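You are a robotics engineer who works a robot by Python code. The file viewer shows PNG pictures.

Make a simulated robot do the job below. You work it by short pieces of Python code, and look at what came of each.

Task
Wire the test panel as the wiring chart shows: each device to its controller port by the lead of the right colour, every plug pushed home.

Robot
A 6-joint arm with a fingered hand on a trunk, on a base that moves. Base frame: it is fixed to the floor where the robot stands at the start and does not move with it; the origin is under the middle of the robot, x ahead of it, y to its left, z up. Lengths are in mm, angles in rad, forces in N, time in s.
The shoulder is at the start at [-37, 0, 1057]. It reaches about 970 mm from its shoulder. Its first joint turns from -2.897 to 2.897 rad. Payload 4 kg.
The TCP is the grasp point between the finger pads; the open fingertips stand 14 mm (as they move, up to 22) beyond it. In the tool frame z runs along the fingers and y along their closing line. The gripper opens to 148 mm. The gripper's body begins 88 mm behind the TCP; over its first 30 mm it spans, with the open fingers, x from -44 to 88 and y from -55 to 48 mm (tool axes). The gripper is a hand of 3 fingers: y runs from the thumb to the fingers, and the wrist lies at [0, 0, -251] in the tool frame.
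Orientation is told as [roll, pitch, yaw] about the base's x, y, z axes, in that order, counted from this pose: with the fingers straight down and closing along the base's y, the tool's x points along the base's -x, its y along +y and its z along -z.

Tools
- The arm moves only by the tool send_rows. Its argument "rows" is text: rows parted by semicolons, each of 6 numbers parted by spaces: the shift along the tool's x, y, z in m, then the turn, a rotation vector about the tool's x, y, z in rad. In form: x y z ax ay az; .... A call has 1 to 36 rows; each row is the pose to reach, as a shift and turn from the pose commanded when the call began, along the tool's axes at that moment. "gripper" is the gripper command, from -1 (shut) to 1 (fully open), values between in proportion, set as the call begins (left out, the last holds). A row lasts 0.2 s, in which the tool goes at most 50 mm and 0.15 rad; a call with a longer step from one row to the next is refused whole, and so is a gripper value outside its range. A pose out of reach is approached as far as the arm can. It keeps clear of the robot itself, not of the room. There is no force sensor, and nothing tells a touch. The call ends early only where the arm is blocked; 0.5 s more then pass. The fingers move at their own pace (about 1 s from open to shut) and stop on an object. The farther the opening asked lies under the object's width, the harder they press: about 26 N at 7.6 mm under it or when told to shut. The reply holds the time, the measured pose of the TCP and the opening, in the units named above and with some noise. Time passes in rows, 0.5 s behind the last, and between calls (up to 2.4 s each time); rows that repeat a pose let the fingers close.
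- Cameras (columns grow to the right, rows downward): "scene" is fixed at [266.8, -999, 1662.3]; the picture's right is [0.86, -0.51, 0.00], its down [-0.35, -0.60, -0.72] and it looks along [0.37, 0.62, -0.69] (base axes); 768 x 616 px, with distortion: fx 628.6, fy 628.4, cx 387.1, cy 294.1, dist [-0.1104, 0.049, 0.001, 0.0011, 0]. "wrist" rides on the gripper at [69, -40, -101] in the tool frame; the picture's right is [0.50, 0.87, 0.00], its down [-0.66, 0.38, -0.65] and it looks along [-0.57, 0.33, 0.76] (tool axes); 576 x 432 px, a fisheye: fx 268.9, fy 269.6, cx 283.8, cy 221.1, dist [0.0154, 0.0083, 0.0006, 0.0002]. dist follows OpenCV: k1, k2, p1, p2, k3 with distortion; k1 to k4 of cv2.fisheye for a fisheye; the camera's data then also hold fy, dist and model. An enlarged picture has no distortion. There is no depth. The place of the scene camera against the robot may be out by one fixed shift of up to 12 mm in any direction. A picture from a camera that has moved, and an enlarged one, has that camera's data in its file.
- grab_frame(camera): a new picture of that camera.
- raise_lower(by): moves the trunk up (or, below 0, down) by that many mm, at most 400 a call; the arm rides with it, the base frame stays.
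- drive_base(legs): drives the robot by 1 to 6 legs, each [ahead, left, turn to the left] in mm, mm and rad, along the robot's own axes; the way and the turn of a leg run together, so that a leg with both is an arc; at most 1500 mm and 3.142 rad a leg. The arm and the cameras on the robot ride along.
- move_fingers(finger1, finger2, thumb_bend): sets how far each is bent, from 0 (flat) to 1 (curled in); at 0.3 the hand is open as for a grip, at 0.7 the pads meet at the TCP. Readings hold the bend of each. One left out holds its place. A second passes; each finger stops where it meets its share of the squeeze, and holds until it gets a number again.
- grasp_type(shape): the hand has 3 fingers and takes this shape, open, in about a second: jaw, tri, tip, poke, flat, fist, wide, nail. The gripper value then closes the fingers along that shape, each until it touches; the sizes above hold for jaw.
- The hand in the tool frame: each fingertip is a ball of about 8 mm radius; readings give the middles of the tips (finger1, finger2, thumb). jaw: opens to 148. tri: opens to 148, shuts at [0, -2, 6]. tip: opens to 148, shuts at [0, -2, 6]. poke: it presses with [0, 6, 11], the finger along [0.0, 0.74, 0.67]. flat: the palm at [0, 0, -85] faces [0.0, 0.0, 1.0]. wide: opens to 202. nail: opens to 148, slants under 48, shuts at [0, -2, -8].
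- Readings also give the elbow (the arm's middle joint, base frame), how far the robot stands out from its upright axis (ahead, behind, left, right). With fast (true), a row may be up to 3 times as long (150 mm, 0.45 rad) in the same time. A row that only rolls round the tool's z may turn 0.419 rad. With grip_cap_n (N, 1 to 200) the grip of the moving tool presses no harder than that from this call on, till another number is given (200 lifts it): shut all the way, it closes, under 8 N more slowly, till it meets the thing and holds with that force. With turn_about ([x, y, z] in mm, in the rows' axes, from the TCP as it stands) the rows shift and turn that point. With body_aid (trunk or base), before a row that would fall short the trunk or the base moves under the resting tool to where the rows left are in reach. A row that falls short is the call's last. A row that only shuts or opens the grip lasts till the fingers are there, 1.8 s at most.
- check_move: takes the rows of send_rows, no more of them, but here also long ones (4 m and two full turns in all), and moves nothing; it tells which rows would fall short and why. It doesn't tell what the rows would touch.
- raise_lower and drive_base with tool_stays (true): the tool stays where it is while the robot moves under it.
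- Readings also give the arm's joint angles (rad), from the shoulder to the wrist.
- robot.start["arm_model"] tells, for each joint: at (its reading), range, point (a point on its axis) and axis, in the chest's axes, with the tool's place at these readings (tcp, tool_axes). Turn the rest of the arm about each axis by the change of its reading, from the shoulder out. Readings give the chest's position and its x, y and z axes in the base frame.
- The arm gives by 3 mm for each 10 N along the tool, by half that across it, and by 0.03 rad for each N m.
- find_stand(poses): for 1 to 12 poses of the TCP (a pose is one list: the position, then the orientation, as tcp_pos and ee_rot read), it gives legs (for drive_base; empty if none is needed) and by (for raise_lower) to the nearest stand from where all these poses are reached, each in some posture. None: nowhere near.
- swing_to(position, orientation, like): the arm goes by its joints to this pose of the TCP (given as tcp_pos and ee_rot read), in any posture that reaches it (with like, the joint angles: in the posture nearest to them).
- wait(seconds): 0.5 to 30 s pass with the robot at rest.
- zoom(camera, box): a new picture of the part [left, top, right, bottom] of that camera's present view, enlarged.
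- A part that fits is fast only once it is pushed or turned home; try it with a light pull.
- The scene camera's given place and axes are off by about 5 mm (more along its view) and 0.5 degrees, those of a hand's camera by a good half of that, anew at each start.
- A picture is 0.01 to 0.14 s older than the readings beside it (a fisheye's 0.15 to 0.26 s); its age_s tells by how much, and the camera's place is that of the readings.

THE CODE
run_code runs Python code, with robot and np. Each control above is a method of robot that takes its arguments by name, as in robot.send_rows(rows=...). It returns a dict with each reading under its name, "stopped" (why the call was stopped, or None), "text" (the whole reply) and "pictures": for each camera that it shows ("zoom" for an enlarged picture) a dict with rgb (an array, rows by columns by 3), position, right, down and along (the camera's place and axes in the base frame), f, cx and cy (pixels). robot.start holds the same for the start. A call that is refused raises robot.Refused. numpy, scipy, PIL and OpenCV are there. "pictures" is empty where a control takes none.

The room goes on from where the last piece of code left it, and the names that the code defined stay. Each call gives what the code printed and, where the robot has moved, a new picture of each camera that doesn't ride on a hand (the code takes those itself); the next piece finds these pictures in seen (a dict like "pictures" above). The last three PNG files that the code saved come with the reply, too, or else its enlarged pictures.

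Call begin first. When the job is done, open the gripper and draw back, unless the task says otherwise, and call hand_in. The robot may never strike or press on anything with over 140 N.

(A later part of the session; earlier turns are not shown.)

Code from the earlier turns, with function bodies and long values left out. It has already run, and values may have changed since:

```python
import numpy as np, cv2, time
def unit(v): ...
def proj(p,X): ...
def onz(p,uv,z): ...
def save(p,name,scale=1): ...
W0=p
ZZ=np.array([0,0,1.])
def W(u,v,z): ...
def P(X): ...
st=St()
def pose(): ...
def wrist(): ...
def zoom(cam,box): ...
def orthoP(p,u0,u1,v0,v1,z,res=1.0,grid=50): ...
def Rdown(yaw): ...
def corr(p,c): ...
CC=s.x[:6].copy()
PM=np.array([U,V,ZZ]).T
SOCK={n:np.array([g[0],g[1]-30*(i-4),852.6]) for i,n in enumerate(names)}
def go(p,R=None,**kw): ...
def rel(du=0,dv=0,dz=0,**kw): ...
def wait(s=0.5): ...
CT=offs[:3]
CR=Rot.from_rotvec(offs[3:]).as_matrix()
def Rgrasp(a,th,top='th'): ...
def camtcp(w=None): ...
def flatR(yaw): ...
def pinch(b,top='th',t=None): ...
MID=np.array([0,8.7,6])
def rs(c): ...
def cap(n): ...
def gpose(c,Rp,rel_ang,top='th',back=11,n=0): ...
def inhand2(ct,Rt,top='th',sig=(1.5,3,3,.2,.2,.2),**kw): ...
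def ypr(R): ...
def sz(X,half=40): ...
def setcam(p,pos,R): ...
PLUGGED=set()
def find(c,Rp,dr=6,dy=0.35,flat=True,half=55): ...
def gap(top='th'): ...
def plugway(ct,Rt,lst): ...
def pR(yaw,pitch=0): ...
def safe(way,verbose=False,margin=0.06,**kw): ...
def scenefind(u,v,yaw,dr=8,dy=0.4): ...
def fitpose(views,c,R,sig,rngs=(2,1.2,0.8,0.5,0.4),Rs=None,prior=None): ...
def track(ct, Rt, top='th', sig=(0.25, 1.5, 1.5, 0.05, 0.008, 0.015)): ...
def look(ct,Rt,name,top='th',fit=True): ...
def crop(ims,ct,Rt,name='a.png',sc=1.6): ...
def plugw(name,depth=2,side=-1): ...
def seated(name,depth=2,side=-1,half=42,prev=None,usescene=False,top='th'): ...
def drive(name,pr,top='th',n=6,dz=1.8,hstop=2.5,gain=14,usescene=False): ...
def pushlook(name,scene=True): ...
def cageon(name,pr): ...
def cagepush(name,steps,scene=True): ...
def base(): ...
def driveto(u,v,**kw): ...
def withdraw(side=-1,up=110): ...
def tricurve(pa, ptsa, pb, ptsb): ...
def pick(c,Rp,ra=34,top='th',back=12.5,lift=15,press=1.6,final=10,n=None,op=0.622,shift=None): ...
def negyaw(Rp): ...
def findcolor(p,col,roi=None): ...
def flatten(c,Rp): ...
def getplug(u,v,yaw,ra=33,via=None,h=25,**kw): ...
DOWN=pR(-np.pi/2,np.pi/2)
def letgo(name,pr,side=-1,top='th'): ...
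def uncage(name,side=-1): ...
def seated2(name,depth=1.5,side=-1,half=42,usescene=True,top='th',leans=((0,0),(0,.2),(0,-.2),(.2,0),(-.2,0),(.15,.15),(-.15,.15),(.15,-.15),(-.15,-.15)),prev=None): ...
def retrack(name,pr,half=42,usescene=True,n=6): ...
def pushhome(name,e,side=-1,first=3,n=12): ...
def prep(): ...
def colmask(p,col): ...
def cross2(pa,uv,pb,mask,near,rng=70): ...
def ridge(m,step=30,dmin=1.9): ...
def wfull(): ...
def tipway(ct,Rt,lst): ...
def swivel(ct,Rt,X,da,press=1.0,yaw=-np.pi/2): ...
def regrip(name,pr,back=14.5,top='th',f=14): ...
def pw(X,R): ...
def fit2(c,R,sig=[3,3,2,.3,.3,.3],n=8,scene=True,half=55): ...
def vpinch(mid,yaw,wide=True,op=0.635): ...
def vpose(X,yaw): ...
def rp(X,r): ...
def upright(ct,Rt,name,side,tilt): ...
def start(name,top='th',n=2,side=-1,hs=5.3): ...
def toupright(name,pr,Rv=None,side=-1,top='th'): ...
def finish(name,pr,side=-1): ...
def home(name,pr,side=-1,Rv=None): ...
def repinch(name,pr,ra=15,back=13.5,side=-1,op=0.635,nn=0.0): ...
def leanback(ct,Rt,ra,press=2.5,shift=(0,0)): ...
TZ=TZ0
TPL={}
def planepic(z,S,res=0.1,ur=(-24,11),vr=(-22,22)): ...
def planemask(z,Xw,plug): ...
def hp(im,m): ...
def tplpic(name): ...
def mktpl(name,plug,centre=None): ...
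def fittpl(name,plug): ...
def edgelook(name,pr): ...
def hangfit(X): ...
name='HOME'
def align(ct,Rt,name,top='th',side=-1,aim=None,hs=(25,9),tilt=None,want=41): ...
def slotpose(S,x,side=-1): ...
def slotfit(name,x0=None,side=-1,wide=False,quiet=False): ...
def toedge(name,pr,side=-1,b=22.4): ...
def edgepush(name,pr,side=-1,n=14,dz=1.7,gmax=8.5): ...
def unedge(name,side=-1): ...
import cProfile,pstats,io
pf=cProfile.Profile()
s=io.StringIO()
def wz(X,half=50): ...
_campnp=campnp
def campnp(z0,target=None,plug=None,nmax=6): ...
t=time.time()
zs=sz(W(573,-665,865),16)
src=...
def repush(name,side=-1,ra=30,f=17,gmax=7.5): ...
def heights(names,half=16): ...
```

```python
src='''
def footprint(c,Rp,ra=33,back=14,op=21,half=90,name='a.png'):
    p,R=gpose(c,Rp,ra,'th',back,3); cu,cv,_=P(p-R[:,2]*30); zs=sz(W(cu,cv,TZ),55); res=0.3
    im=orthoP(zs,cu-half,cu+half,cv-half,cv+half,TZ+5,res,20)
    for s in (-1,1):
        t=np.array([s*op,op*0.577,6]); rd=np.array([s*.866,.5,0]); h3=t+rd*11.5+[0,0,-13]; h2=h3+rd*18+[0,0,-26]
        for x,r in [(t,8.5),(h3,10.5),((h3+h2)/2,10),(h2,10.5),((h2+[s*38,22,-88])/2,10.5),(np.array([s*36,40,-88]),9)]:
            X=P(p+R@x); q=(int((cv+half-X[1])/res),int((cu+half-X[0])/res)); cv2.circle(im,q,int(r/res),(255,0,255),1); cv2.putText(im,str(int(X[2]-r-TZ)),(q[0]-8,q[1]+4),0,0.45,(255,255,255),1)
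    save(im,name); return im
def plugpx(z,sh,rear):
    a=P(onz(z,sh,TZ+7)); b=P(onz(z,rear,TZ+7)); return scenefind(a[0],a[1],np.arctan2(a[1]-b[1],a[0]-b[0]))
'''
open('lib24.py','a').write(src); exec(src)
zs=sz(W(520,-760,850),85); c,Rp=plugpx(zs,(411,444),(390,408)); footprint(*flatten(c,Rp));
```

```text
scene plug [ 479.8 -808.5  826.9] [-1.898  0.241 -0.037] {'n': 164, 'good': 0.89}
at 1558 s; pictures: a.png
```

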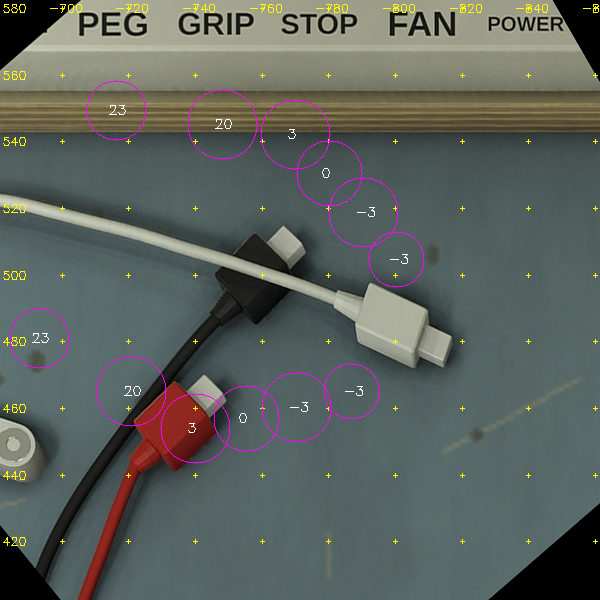

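```python
src='''
def vget(c,Rp,ra=72,back=14,via=None,**kw):
    cap(20); pinch(0.56); Rf=flatR(negyaw(Rp)); p,R=gpose(c,Rf,ra,'th',back,3)
    safe((via or [])+[(p+ZZ*55,R)],free=True); go(p+ZZ*26,R,step=20); wait(0.5)
    c2,R2=find(c,Rp,flat=False); i0=st.im
    low=min((c2+R2@np.array(x))[2] for x in [(a,b,n) for a in(0,-18) for b in(-7,7) for n in(-5,5)]+[(8,b,n) for b in(-4,4) for n in (-2.2,2.2)])
    p,R=camtcp(); d=unit(c2-(p+R@CT)); c2=c2+d*np.clip((TZ-low)/d[2],-4,4)
    if st.info['good']<0.7 or abs(ypr(R2)[2])>0.45: save(st.im,'a.png'); raise RuntimeError('check the plug')
    ct,Rt=pick(*flatten(c2,R2),ra,back=back,**kw); save(np.hstack([i0,st.im]),'b.png',0.6); return ct,Rt
def lay(ct,Rt,u,v,yaw,ra=25,via=None):
    Rp=flatR(yaw); safe(plugway(ct,Rt,(via or [])+[(W(u,v,TZ+20),Rp),(W(u,v,TZ+7),Rp)]),step=10,astep=0.08); wait(0.5)
    return leanback(ct,Rt,ra)
'''
open('lib24.py','a').write(src); exec(src)
ct,Rt=vget(c,Rp)
ct,Rt=lay(ct,Rt,440,-848,-2.0); save(st.im,'a.png',0.8)
```

```text
plug [ 477.9 -807.6  828.3] [-1.91   0.224  0.011] {'n': 186, 'good': 1.0} low 2.6 e [-1.8 -0.4 -0.2]
ez [0.3 0.9 0.1] at table 2.4 6 31.4; 8 27.2; 27.1
sh [-2.66 -7.39  9.03] ang 71.0 ax_x 0.011 n_x -0.158 {'n': 135, 'good': 0.93} tips in plug frame [[-12.7, -11.8, -1.0], [-13.8, 15.3, 0.7]]
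24.752373623553765
sh [-3.76 -0.15 15.52] ang 35.2 ax_x -0.056 n_x -0.255 {'n': 97, 'good': 0.97} tips in plug frame [[-12.7, -11.4, 0.7], [-11.3, 13.2, 2.9]]
at 1588 s; pictures: scene, b.png, a.png
```

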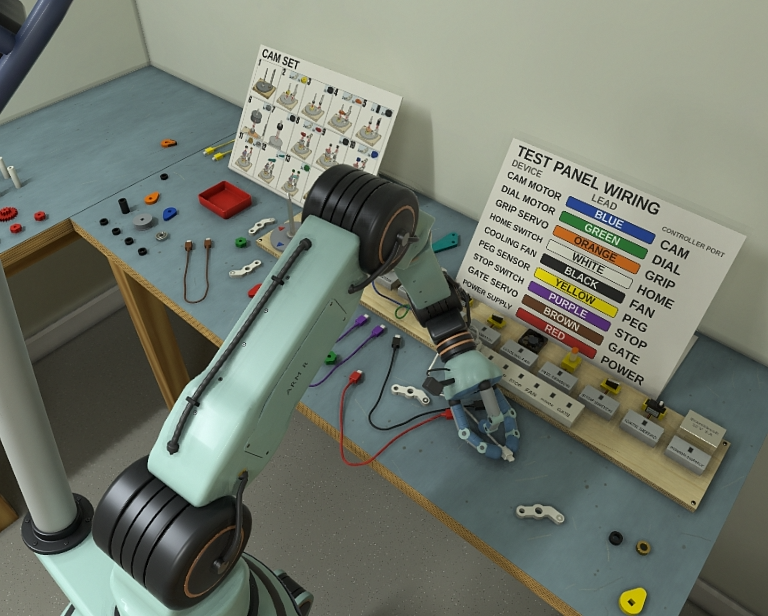

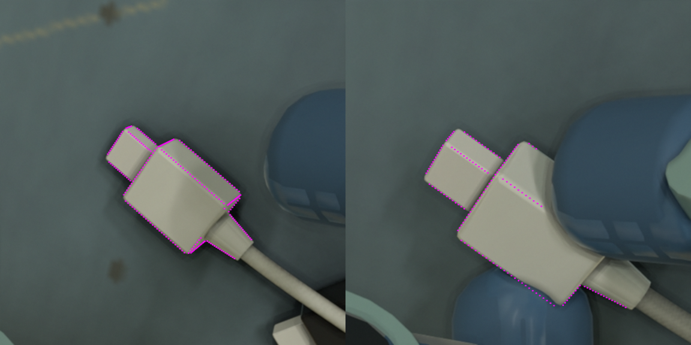

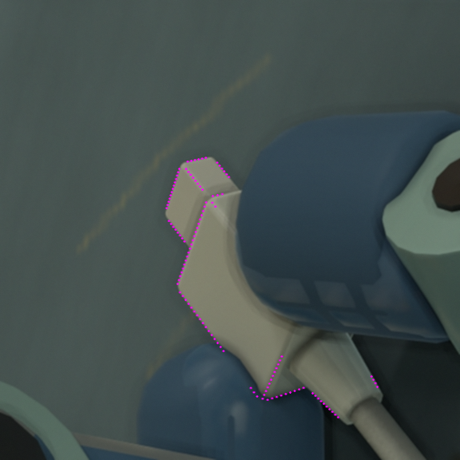

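```python
name='dHOME'; S=W(*SOCK[name])
way=plugway(ct,Rt,[(W(450,-835,900),pR(-1.9,0.1)),(W(490,-800,980),pR(-1.6,0.5)),(W(550,-740,1020),pR(-1.3,1.0)),(W(610,-690,990),pR(-1.3,1.4)),(S+ZZ*62,DOWN)])
safe(way,step=16,astep=0.08,verbose=True); wait(0.5); ct,Rt=inhand2(ct,Rt); save(wrist(),'b.png',1.2); save(sz(S+W(-30,0,30),70),'a.png')
```

```text
[[-0.12  0.62  0.    1.81 -0.92  1.3  -0.34  0.  ]
 [-0.12  0.45  0.    1.92 -0.93  1.17 -0.28  0.  ]
 [-0.1   0.33  0.    1.95 -0.87  1.07 -0.45  0.  ]
 [-0.07  0.22  0.    1.95 -0.77  0.98 -0.67  0.  ]
 [-0.02  0.14  0.    1.92 -0.61  0.91 -0.92  0.  ]
 [ 0.04  0.14  0.    1.83 -0.35  0.91 -1.24  0.  ]
 [ 0.09  0.17  0.    1.71 -0.1   0.97 -1.54  0.  ]
 [ 0.15  0.22  0.    1.58  0.11  1.09 -1.79  0.  ]
 [ 0.18  0.37  0.    1.42  0.31  1.21 -1.88  0.  ]
 [ 0.21  0.53  0.    1.24  0.48  1.35 -1.92  0.  ]
 [ 0.23  0.55  0.    1.33  0.6   1.24 -1.91  0.  ]
 [ 0.25  0.59  0.    1.42  0.74  1.13 -1.93  0.  ]] [ 0.25  0.59  0.    1.42  0.74  1.13 -1.93  0.  ]
sh [-4.05 -0.72 15.38] ang 38.3 ax_x -0.095 n_x -0.275 {'n': 102, 'good': 0.87} tips in plug frame [[-11.8, -11.7, 1.1], [-12.5, 14.2, 2.0]]
at 1596 s; pictures: scene, b.png, a.png
```

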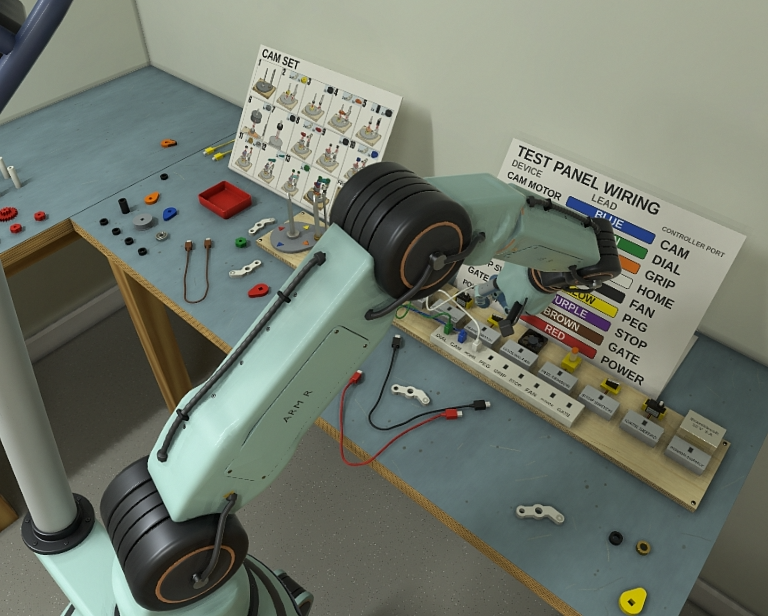

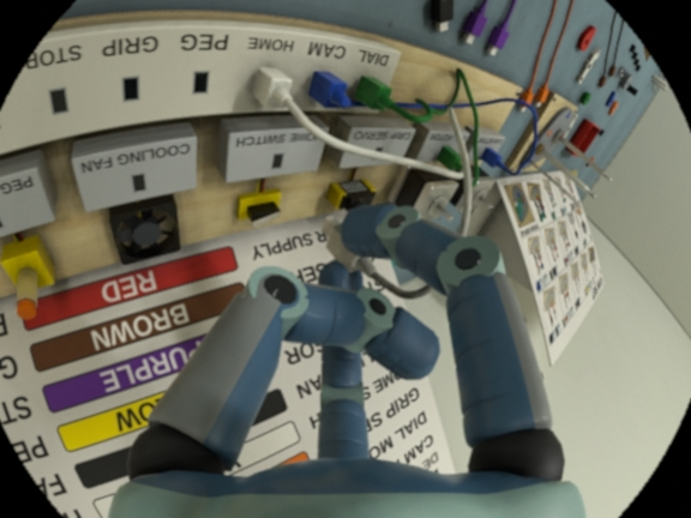

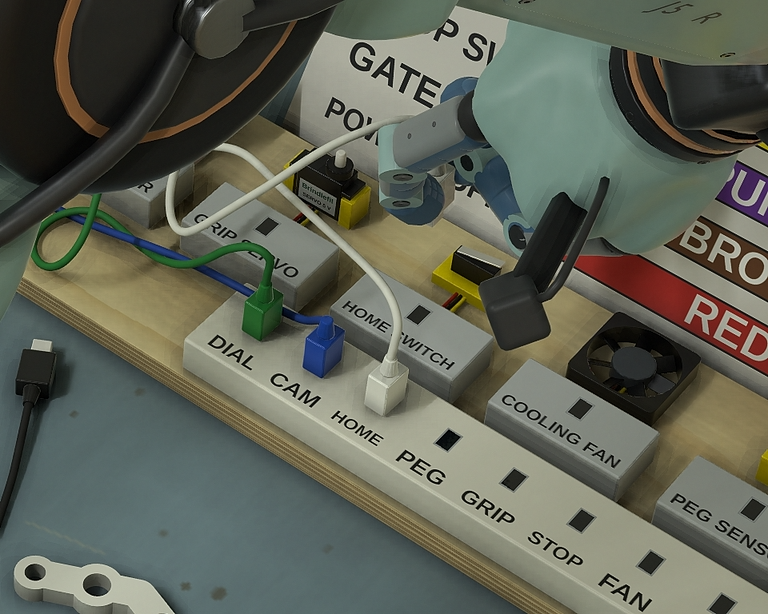

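```python
t=time.time(); ct,Rt=align(ct,Rt,name); save(st.im,'b.png'); print(time.time()-t)
```

```text
sh [-4.11 -0.51 15.59] ang 37.6 ax_x -0.093 n_x -0.28 {'n': 102, 'good': 0.86} tips in plug frame [[-11.9, -11.9, 1.2], [-12.5, 14.1, 2.2]]
avgfit [-4.   -0.54 15.39] sd [0.09 0.04 0.14] {'n': 101, 'good': 0.86} tips in plug frame [[-11.7, -11.7, 1.1], [-12.4, 14.2, 2.0]]
avgfit [-4.08 -0.44 15.58] sd [0.07 0.02 0.12] {'n': 102, 'good': 0.95} tips in plug frame [[-11.8, -11.9, 1.1], [-12.5, 14.0, 2.4]]
tip [-1.1  1.  10.6] diff [-1.18  0.86  1.7 ] lean [-0.006  0.   ] tw 0.021 moved [0.04 0.01 0.08] 0.9 pnp 3 0.01 (True, 0.97)
tip [-0.02 -0.06  3.49] diff [-1.09  0.95  1.18] lean [ 0.001 -0.007] tw -0.0 moved [0.05 0.03 0.07] 0.85 pnp 3 0.02 (True, 0.89)
tip [-0.1  -0.06  2.47] diff [-1.11  1.02  1.36] lean [ 0.    -0.006] tw 0.0 moved [0.06 0.02 0.08] 0.86 pnp 3 0.02 (True, 0.77)
tip [-0.01 -0.15  1.6 ] diff [-1.03  1.    1.65] lean [ 0.    -0.007] tw -0.002 moved [0.06 0.03 0.07] 0.86 pnp 3 0.01 (True, 0.96)
tip [-0.06 -0.29 -0.01] diff [-1.01  0.86  1.84] lean [ 0.    -0.007] tw -0.002 moved [0.31 0.24 0.21] 0.88 pnp 3 0.01 (True, 0.96)
tip [-0.22 -0.67 -0.93] diff [-1.17  0.48  2.23] lean [ 0.002 -0.006] tw -0.004 moved [0.58 0.58 0.67] 0.88 pnp 3 0.02 (True, 0.95)
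tilt 0.0
105.52385926246643
at 1603 s; pictures: scene, a.png, b.png
```

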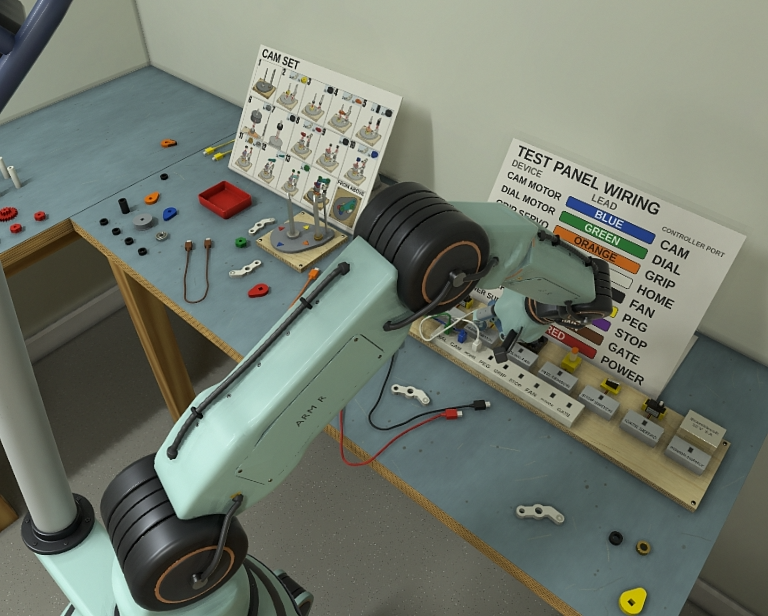

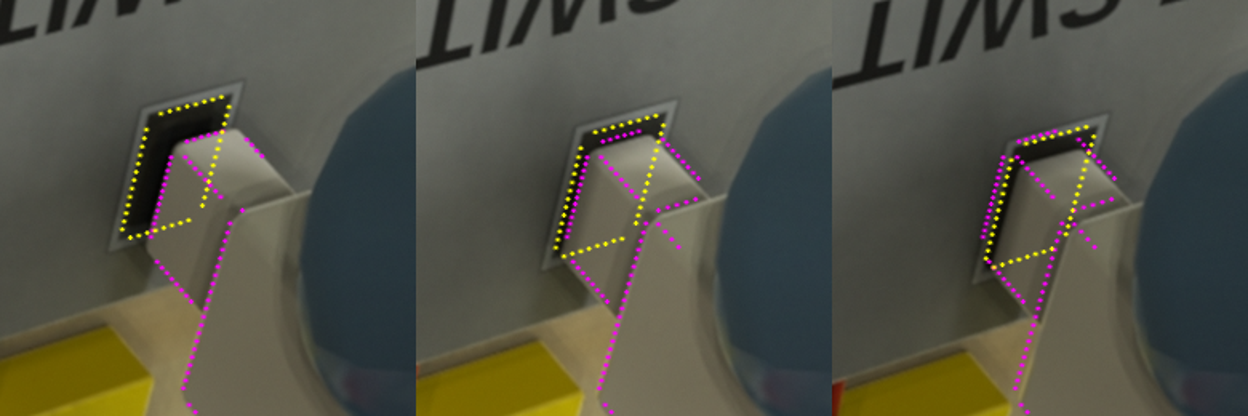

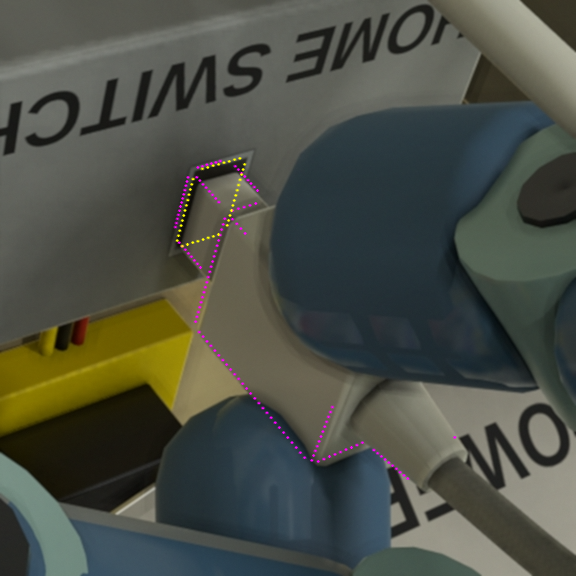

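```python
src='''
def retry(ct,Rt,name,du,dv,up=2.0,more=0.3):
    ims=[]; rel(0,0,up,step=2); rel(du,dv,0); wait(0.5); look(ct,Rt,name,fit=False); ims.append(st.im)
    rel(0,0,-up*0.6); wait(0.5); look(ct,Rt,name,fit=False); ims.append(st.im)
    rel(0,0,-up*0.4-more); wait(0.5); look(ct,Rt,name,fit=False); ims.append(st.im); crop(ims,ct,Rt)
'''
open('lib24.py','a').write(src); exec(src)
retry(ct,Rt,name,-0.7,-0.3)
```

```text
tip [-0.5  -0.77  0.33] diff [-0.76  0.68  1.49] lean [ 0.    -0.007] tw -0.002 moved [0.35 0.29 0.2 ] 0.84 pnp 3 0.01 (True, 0.97)
tip [-0.46 -0.76 -0.53] diff [-0.72  0.69  1.83] lean [ 0.001 -0.005] tw -0.001 moved [0.53 0.5  0.47] 0.88 pnp 3 0.02 (True, 0.87)
tip [-0.66 -1.07 -0.97] diff [-0.91  0.39  2.49] lean [ 0.001 -0.006] tw -0.002 moved [0.83 0.78 0.69] 0.82 pnp 3 0.02 (True, 0.95)
at 1607 s; pictures: scene, a.png
```

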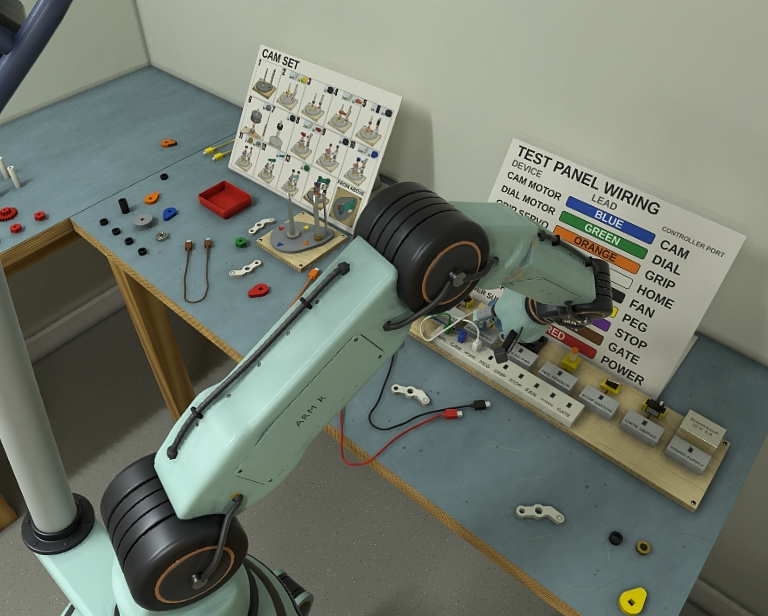

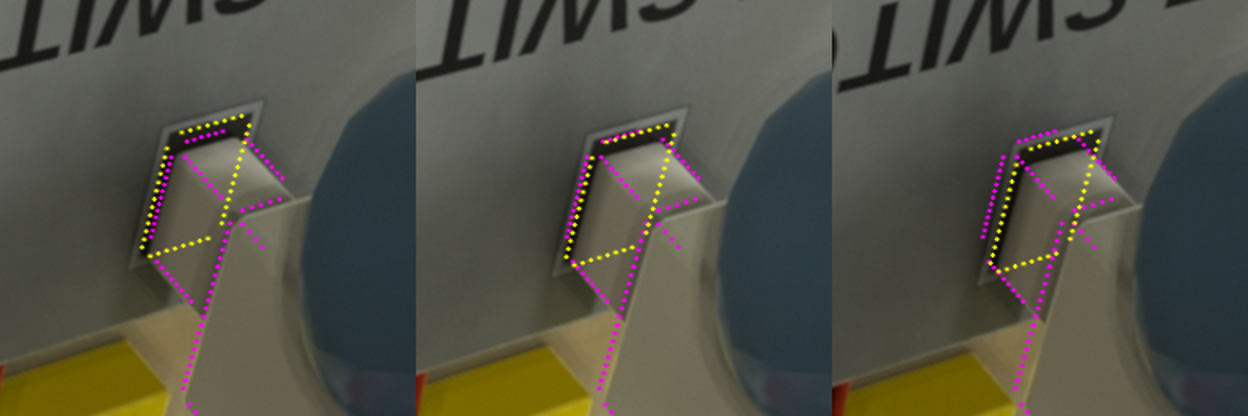

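```python
src='''
def seat(name,side=-1,n=2):
    pr=slotfit(name,[0,0,1,0,0,0],side); ims=[st.im]; cap(14); pinch(0.76); wait(0.5)
    for i in range(n):
        l=st.lean; rel(np.clip(l[0]*14,-1.2,1.2),np.clip(l[1]*14,-1.2,1.2)-(side*0.4 if i==0 else 0),-1.0 if np.abs(l).max()<0.12 else 0,step=2); wait(0.5); pr=slotfit(name,st.x*[.5,.5,1,1,1,1],side)
    ims.append(st.im); save(np.hstack(ims),'a.png'); return pr
'''
open('lib24.py','a').write(src); exec(src)
rel(0.5,0.2,0); pr=seat(name)
```

```text
dHOME h 7.5 lean [0.03 0.02] tw -0.0 off [ 0.3 -0.2] sc 0.55 pin [-12.3   1.1   1.5] gap 25.4 give [-1.4  0.3  2.4] pnp 3
dHOME h 7.2 lean [0.07 0.08] tw -0.0 off [ 0.4 -0.3] sc 0.54 pin [-10.6   1.4   1. ] gap 25.2 give [-1.2  0.4  2.7] pnp 3
dHOME h 7.2 lean [0.07 0.06] tw -0.02 off [ 0.3 -0.2] sc 0.55 pin [-10.6   1.8   0.8] gap 24.9 give [-1.7 -0.   3.4] pnp 3
at 1611 s; pictures: scene, a.png
```

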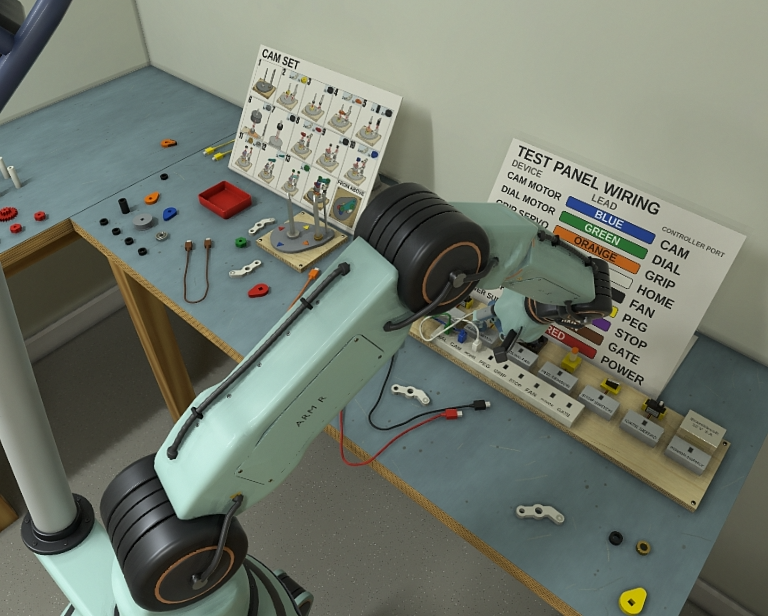

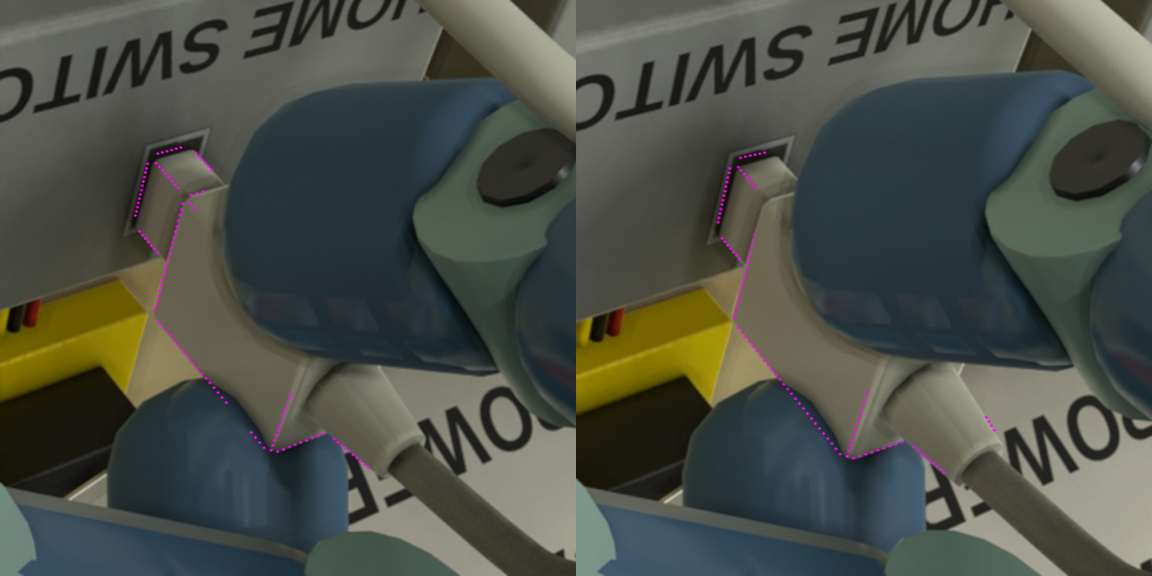

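```python
p,R=st.ptool; ct=R.T@(pr[0]-p); Rt=R.T@pr[1]; PLUGGED.discard(name)
rel(0,0,9,step=3); cap(10); pinch(0.76); wait(0.5); ct,Rt=inhand2(ct,Rt,sig=(1,2,2,.15,.1,.1))
ct,Rt=align(ct,Rt,name,hs=(9,),aim=(-0.65,-0.15))
```

```text
sh [-4.45 -2.03 14.53] ang 37.6 ax_x -0.122 n_x -0.318 {'n': 105, 'good': 0.86} tips in plug frame [[-11.9, -12.2, -0.2], [-10.5, 13.7, 1.8]]
avgfit [-4.44 -2.   14.48] sd [0.02 0.01 0.04] {'n': 104, 'good': 0.87} tips in plug frame [[-11.9, -12.1, -0.2], [-10.4, 13.7, 1.8]]
tip [-0.91  0.39 10.12] diff [-0.93  0.38  1.05] lean [0.01  0.002] tw 0.005 moved [0.07 0.04 0.03] 0.81 pnp 3 0.02 (True, 0.97)
tip [-0.35  0.18  3.71] diff [-0.63  0.71  0.76] lean [-0.002  0.002] tw -0.005 moved [0.08 0.04 0.08] 0.86 pnp 3 0.02 (True, 0.92)
tip [-0.51  0.21  2.87] diff [-0.55  1.01  1.33] lean [-0.004  0.004] tw -0.005 moved [0.09 0.06 0.08] 0.85 pnp 3 0.03 (True, 0.8)
tip [-1.23 -0.38  1.6 ] diff [-1.16  0.71  1.63] lean [-0.003  0.004] tw -0.004 moved [0.08 0.05 0.09] 0.84 pnp 3 0.03 (True, 0.98)
tip [-0.64  0.08  0.14] diff [-0.98  1.01  1.97] lean [-0.003  0.003] tw -0.004 moved [0.56 0.37 0.18] 0.83 pnp 3 0.03 (True, 0.96)
tip [-0.89 -0.3  -0.62] diff [-1.22  0.62  2.5 ] lean [-0.001  0.004] tw -0.004 moved [0.36 0.32 0.48] 0.8 pnp 3 0.03 (True, 0.98)
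tilt 0.0
at 1620 s; pictures: scene, a.png
```

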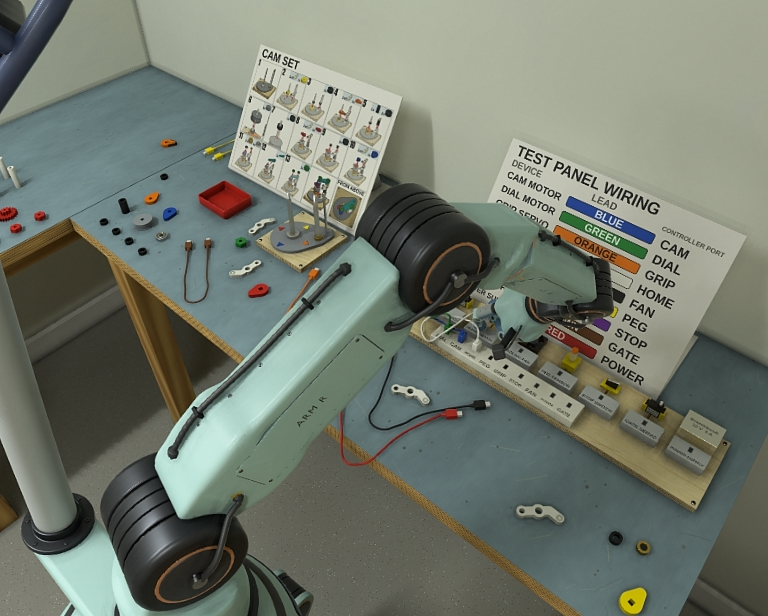

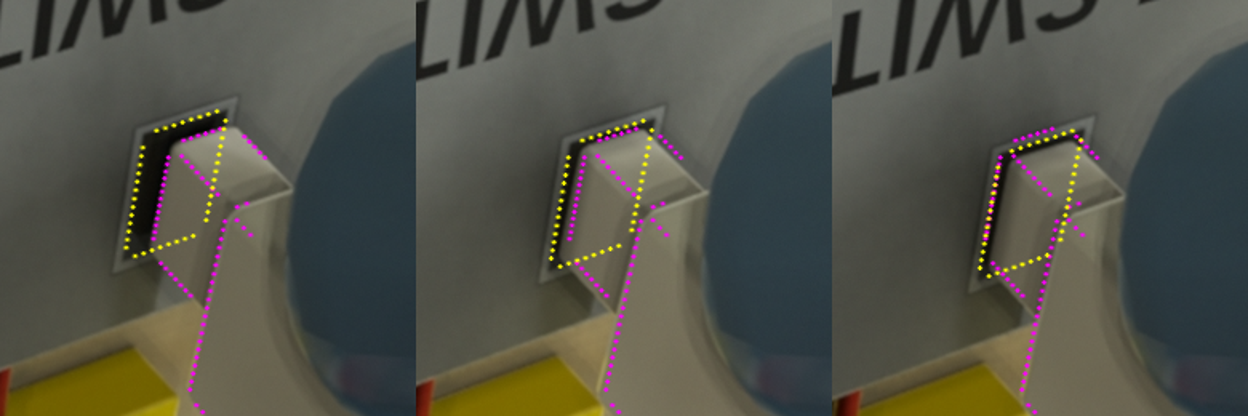

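```python
src='''
def toedge(name,pr,side=-1,b=22.4):
    g=st.give[2]; pin=st.pin.copy(); rel(0,0,max(0,g-1.0),step=2); cap(10); pinch(0.652)
    S=W(*SOCK[name]); p0,R0_=st.cmd; e=st.ptool[0]-pose()[0]; e[2]=0; c,Rp=plugw(name,8-min(7.2,st.h),side)
    ang=np.degrees(np.arccos(-R0_[2,2])); R1=Rp@Rgrasp(np.array([1.,0,0]),np.radians(90-ang)); M=np.array([0,4.6,4.3]); e=W(st.give[0],st.give[1],0.5)
    X=c+Rp@np.array([-b,0,0.3])-e
    go(X-R1@M,R1,step=3,astep=0.05); wait(0.5); pr=slotfit(name,None,side,wide=True); ims=[st.im]
    for it in range(2):
        p,R=st.ptool; c,Rp=pr; d=c+Rp@np.array([-b,0,0.8])-(p+R@M); print('   move',P(d).round(1))
        if np.linalg.norm(d)<1.2: break
        if np.abs(st.lean).max()>0.45 or st.sc<0.35: save(np.hstack(ims),'a.png'); raise RuntimeError('check the plug')
        go(st.cmd[0]+d,step=2); wait(0.5)
        if np.linalg.norm(d)<2.5: break
        pr=slotfit(name,st.x,side)
    cap(6); pinch(0.76); wait(0.5); pr=slotfit(name,st.x,side); ims.append(st.im); save(np.hstack(ims),'b.png',0.8); return pr
'''
open('lib24.py','a').write(src); exec(src)
pr=seat(name)
if st.h<7.0: pr=toedge(name,pr)
```

```text
dHOME h 7.2 lean [0.02 0.  ] tw -0.03 off [0.2 0. ] sc 0.58 pin [-11.3   0.2   1.2] gap 25.9 give [-1.3  0.5  2.5] pnp 3
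dHOME h 7.7 lean [0.05 0.03] tw -0.01 off [ 0.3 -0.2] sc 0.58 pin [-10.6   1.6   0.4] gap 24.6 give [-1.3  0.6  3.1] pnp 3
dHOME h 7.2 lean [0.02 0.  ] tw -0.03 off [ 0.4 -0.2] sc 0.58 pin [-10.7   0.9   1.1] gap 25.8 give [-1.3  0.2  3.4] pnp 3
at 1624 s; pictures: scene, a.png
```

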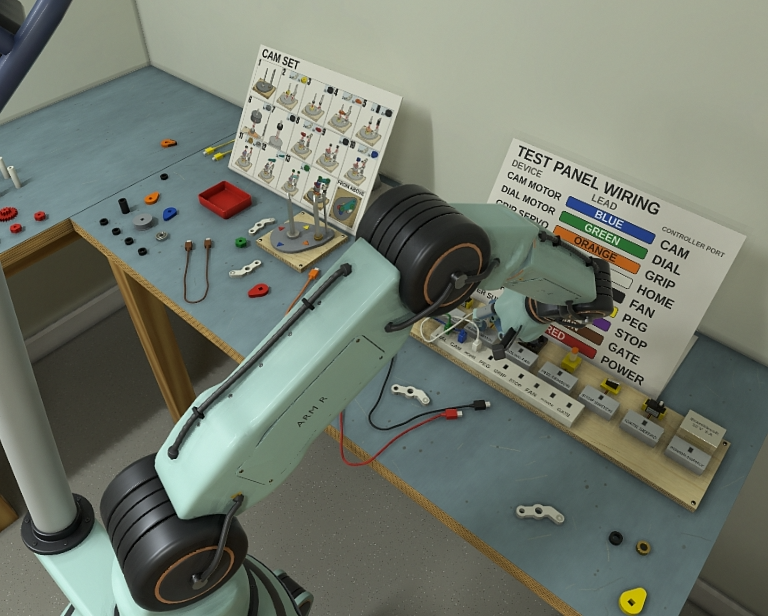

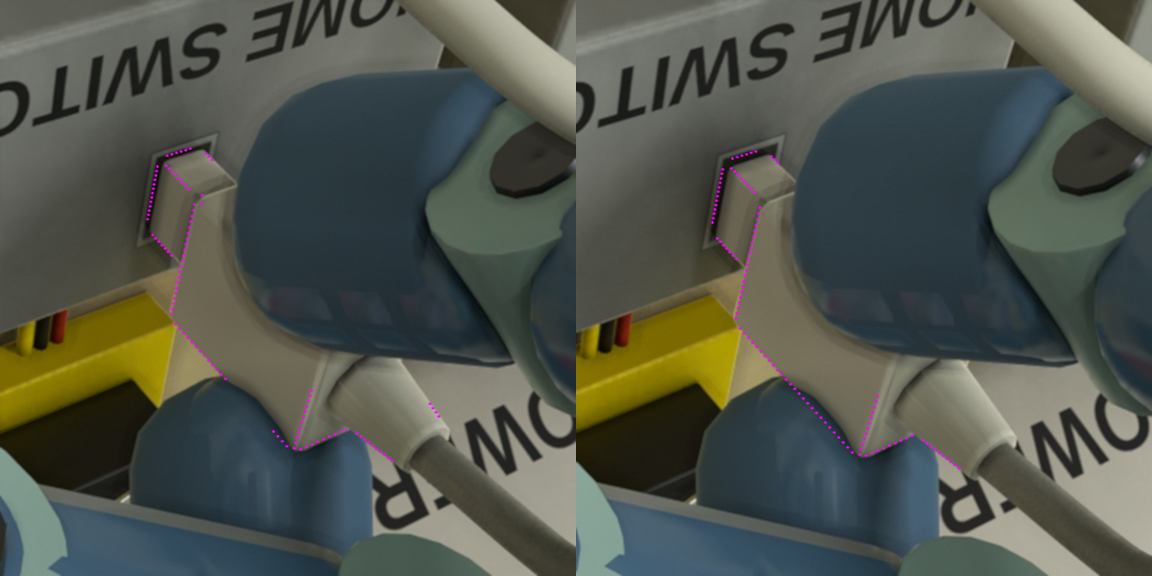

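```python
ims=[]
for d in [(2.5,0,0),(0,-1.5,-0.4),(-2.3,1.5,-0.4)]:
    rel(*d,step=1.5); wait(0.5); pr=slotfit(name,st.x*[.5,.5,1,1,0,0]); ims.append(st.z['rgb'][80:340,90:350])
save(np.hstack(ims),'a.png',1.6)
```

```text
dHOME h 7.2 lean [-0.03 -0.02] tw -0.05 off [ 0.2 -0.1] sc 0.57 pin [-11.4   0.6   1. ] gap 25.9 give [-2.5  0.3  3.5] pnp 3
dHOME h 7.3 lean [-0.03  0.01] tw -0.04 off [ 0.3 -0.1] sc 0.58 pin [-10.6   1.5   0.6] gap 25.3 give [-2.   1.5  3.4] pnp 3
dHOME h 7.1 lean [-0.01 -0.  ] tw -0.06 off [ 0.3 -0. ] sc 0.58 pin [-11.1   0.8   0.9] gap 25.6 give [-0.6  0.2  3.6] pnp 3
at 1628 s; pictures: scene, a.png
```

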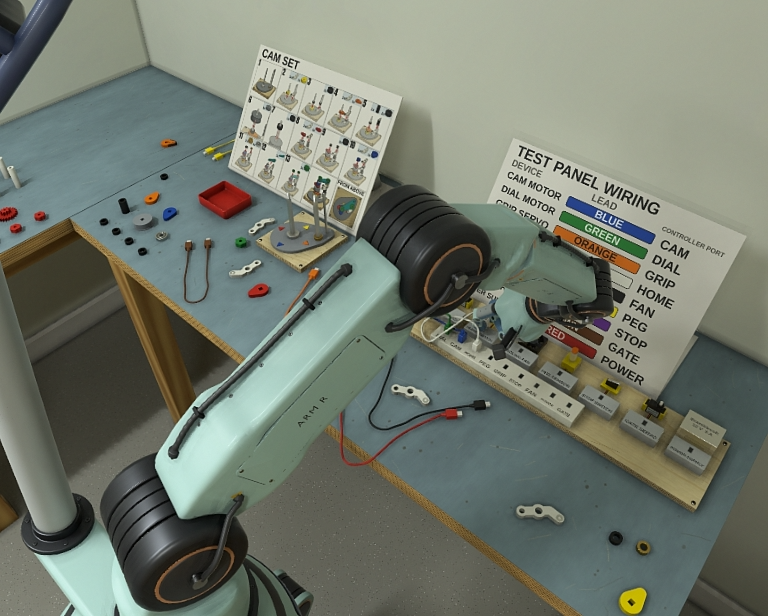

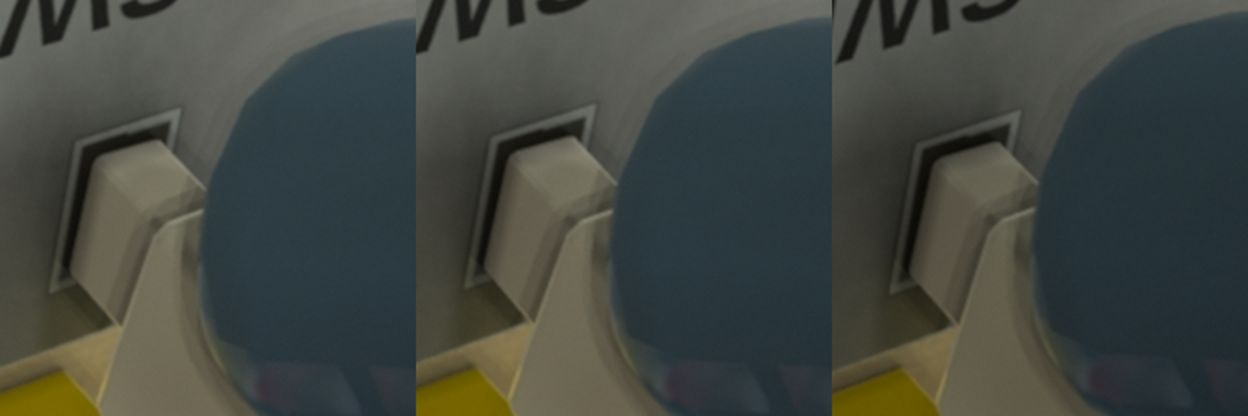

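```python
import os
import re
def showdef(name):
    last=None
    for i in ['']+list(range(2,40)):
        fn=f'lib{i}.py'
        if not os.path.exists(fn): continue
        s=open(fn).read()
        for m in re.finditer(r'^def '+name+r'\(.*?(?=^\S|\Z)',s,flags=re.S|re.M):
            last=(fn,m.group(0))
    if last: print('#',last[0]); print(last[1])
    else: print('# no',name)
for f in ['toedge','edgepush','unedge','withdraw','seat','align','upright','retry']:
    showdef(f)
```

```text
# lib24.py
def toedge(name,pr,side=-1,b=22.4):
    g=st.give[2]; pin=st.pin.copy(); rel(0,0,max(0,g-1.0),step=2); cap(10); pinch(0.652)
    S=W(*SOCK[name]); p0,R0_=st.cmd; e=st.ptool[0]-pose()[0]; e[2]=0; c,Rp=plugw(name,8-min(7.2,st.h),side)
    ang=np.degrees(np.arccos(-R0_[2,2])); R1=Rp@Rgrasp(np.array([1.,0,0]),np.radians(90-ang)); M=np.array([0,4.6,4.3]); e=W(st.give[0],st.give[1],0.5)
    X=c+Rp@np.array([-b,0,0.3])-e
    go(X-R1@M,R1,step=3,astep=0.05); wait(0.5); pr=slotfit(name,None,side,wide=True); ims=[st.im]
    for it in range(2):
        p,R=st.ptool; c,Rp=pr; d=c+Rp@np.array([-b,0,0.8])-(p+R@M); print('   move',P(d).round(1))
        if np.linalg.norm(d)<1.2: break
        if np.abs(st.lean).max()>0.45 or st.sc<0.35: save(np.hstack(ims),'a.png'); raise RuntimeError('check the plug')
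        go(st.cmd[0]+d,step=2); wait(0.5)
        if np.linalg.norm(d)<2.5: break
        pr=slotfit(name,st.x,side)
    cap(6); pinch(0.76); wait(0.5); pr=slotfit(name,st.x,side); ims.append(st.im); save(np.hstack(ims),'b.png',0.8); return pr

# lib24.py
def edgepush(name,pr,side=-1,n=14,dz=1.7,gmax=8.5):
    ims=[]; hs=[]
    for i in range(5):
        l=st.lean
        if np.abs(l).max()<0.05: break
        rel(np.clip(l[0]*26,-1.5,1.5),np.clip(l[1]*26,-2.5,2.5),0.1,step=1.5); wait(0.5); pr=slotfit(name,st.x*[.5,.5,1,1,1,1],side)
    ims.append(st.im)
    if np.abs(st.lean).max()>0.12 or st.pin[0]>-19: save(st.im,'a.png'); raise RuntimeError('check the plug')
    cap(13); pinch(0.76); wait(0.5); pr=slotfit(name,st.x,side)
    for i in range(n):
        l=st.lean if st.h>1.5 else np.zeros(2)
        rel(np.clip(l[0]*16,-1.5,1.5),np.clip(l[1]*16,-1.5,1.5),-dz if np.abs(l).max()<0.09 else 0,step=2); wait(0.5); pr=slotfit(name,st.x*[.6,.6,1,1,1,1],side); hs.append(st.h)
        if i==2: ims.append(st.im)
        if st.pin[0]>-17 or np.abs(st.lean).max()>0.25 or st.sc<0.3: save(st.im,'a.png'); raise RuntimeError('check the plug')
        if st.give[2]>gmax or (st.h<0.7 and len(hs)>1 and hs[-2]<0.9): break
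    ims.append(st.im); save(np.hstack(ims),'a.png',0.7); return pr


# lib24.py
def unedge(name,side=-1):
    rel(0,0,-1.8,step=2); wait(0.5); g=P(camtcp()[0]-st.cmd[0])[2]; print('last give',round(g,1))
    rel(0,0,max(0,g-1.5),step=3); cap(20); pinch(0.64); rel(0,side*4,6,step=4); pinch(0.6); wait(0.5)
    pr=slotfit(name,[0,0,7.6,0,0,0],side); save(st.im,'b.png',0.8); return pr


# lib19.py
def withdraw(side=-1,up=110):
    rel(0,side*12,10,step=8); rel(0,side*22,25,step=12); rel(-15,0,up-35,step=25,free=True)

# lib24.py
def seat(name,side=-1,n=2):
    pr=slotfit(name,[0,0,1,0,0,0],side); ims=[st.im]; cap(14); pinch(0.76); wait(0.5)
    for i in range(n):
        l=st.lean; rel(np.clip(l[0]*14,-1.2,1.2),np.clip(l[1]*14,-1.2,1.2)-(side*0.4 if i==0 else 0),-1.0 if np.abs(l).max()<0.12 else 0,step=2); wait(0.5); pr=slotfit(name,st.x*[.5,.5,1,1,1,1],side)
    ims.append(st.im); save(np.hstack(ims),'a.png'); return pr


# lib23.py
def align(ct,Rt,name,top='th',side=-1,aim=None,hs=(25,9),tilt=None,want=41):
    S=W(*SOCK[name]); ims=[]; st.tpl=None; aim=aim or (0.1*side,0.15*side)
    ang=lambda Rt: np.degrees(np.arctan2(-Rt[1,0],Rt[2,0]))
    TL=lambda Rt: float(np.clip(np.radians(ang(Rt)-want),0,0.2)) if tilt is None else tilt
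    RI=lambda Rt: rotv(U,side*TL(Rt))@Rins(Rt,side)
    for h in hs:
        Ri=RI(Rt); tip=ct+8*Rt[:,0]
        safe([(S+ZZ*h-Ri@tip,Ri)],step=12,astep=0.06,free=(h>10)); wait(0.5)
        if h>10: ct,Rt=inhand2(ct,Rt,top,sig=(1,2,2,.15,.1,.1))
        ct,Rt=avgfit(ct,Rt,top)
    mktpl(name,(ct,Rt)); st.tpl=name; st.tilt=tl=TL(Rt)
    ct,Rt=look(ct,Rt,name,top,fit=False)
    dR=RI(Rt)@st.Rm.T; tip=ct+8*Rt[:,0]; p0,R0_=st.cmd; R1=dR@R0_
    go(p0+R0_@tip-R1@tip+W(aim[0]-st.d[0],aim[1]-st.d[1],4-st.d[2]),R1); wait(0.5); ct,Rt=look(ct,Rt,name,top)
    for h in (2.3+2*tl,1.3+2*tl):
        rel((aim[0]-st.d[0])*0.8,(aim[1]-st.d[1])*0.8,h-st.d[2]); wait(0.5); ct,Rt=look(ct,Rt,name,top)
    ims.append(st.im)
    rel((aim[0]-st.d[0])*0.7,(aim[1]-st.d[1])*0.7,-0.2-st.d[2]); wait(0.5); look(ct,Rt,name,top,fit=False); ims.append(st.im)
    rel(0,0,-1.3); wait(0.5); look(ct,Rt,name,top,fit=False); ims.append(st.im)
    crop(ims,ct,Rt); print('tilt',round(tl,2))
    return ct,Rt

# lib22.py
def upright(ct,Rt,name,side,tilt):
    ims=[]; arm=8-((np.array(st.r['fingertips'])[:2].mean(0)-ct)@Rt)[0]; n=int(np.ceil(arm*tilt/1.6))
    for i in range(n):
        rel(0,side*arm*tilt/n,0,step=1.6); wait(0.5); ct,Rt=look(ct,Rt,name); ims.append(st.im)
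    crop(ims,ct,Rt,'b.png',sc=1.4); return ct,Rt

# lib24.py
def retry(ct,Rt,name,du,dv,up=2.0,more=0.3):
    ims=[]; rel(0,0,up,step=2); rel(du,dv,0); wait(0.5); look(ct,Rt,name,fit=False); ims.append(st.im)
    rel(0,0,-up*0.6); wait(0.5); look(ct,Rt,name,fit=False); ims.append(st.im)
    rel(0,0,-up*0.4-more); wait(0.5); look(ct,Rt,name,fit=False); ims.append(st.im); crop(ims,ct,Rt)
at 1628 s; pictures: none, as the robot has not moved
```

```python
pr=toedge(name,pr)
```

```text
dHOME h 7.4 lean [ 0.17 -0.2 ] tw -0.06 off [ 0.2 -0.1] sc 0.63 pin [-23.    4.3   2.9] gap 31.4 give [-1.3 -0.3  1.4] pnp 3
   move [-4.4  5.9 -1.2]
dHOME h 7.3 lean [ 0.27 -0.18] tw -0.07 off [ 0.3 -0.1] sc 0.59 pin [-24.3   3.6  -4.8] gap 30.2 give [-1.1  0.8  1.9] pnp 3
   move [-3.4 -1.7 -1.1]
dHOME h 7.3 lean [ 0.31 -0.17] tw -0.08 off [ 0.3 -0.2] sc 0.61 pin [-23.8   1.4  -4.2] gap 30.0 give [-1.   0.9  1.8] pnp 3
dHOME h 7.3 lean [ 0.27 -0.01] tw 0.12 off [-0.   0.2] sc 0.49 pin [-23.5   1.7  -4.5] gap 20.0 give [-1.2  0.9  2.3] pnp 3
at 1638 s; pictures: scene, b.png
```

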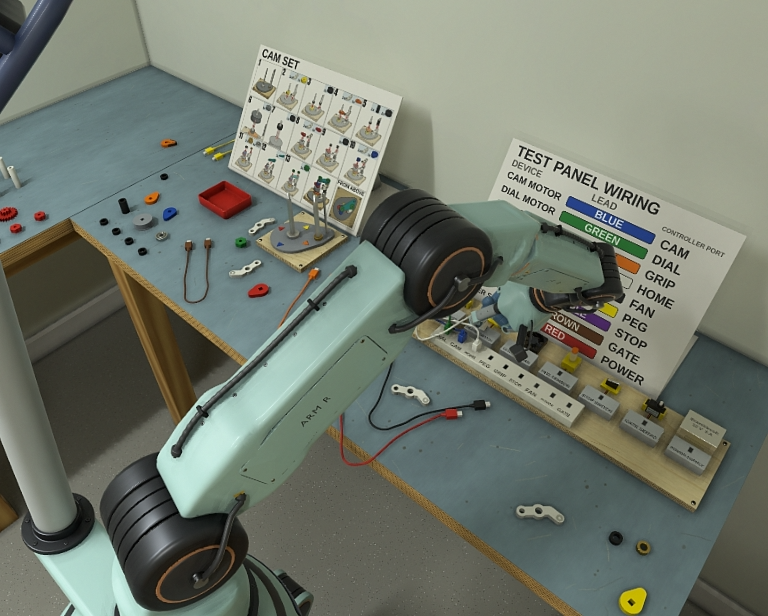

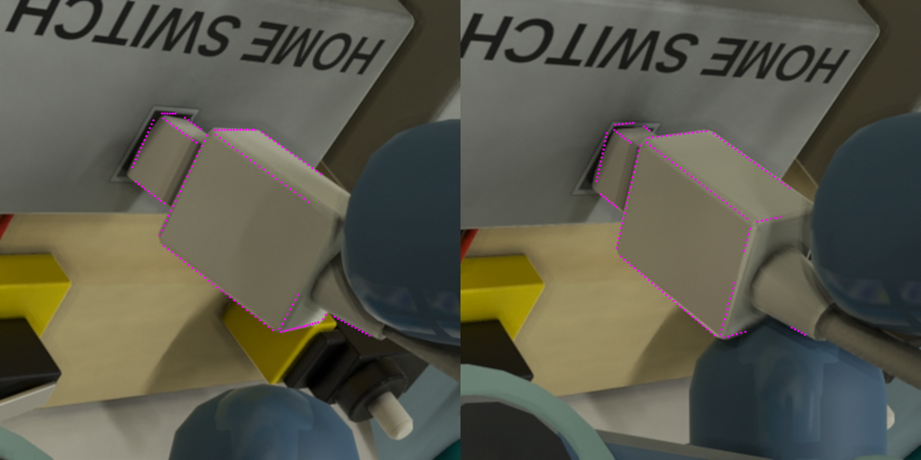

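```python
S=W(*SOCK['dHOME'])
z1=wz(S+ZZ*20,70); z2=sz(S+ZZ*20,30)
save(z1['rgb'],'a.png'); save(z2['rgb'],'b.png')
print(st.Tp.round(1), st.r['fingertips'], gap())
print(P(st.cmd[0]).round(1), (PM.T@st.cmd[1]).round(2))
```

```text
[[-26.2  -7.9  -5.3]
 [-20.8  11.2  -3.7]] [[9.2, 5.6, 3.5], [-10.8, 5.9, 3.8], [0.5, 27.3, -37.0]] 20.00449949386387
[ 613.1 -682.1  879.8] [[-1.   -0.   -0.  ]
 [ 0.    0.79  0.61]
 [-0.    0.61 -0.79]]
at 1638 s; pictures: a.png, b.png
```

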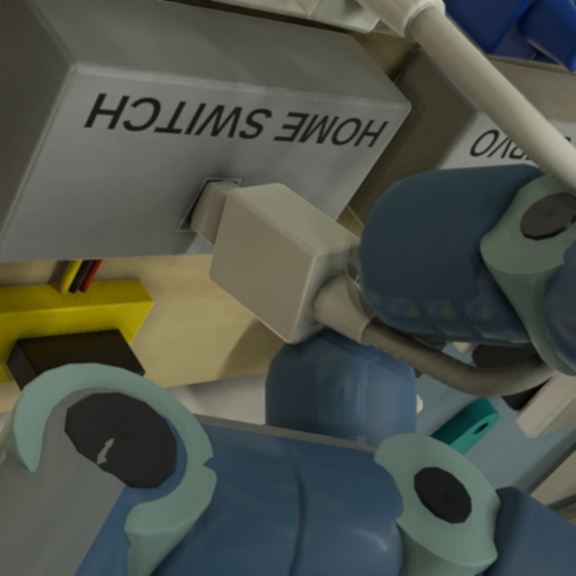

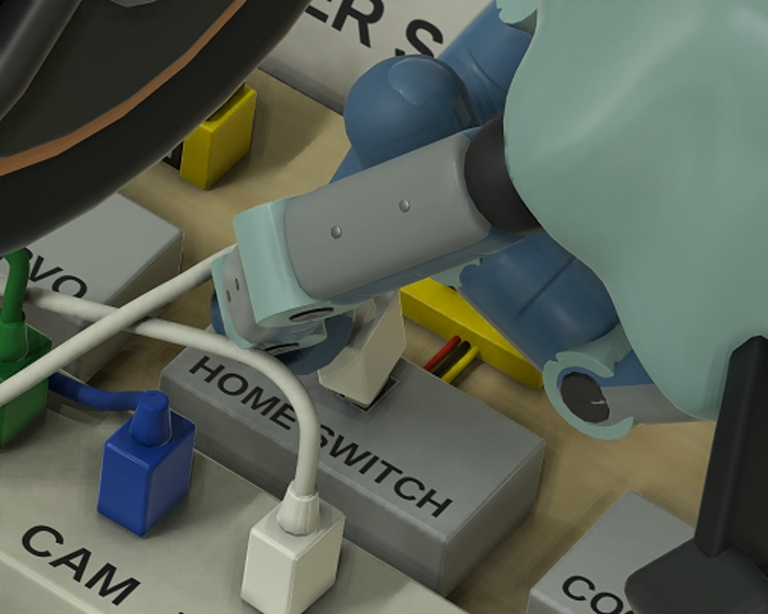

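```python
print(MID)
cap(10); pinch(0.655); wait(0.5); pr=slotfit(name,st.x,wide=True); i0=st.im
rel(3,-2,0,step=1.5); wait(0.5); pr=slotfit(name,st.x,wide=True); print(st.Tp.round(1))
save(np.hstack([i0,st.im]),'b.png',0.8)
```

```text
[0.  8.7 6. ]
dHOME h 7.7 lean [ 0.34 -0.08] tw 0.14 off [-0.  -0.3] sc 0.54 pin [-23.7   3.7  -6.5] gap 30.7 give [-1.1  0.9  1.8] pnp 3
dHOME h 8.0 lean [ 0.3  -0.07] tw 0.17 off [-0.  -0.3] sc 0.55 pin [-22.    4.4  -4.9] gap 30.7 give [-1.7  1.   1.2] pnp 3
[[-26.3 -10.1  -7.3]
 [-17.7  18.9  -2.4]]
at 1642 s; pictures: scene, b.png
```

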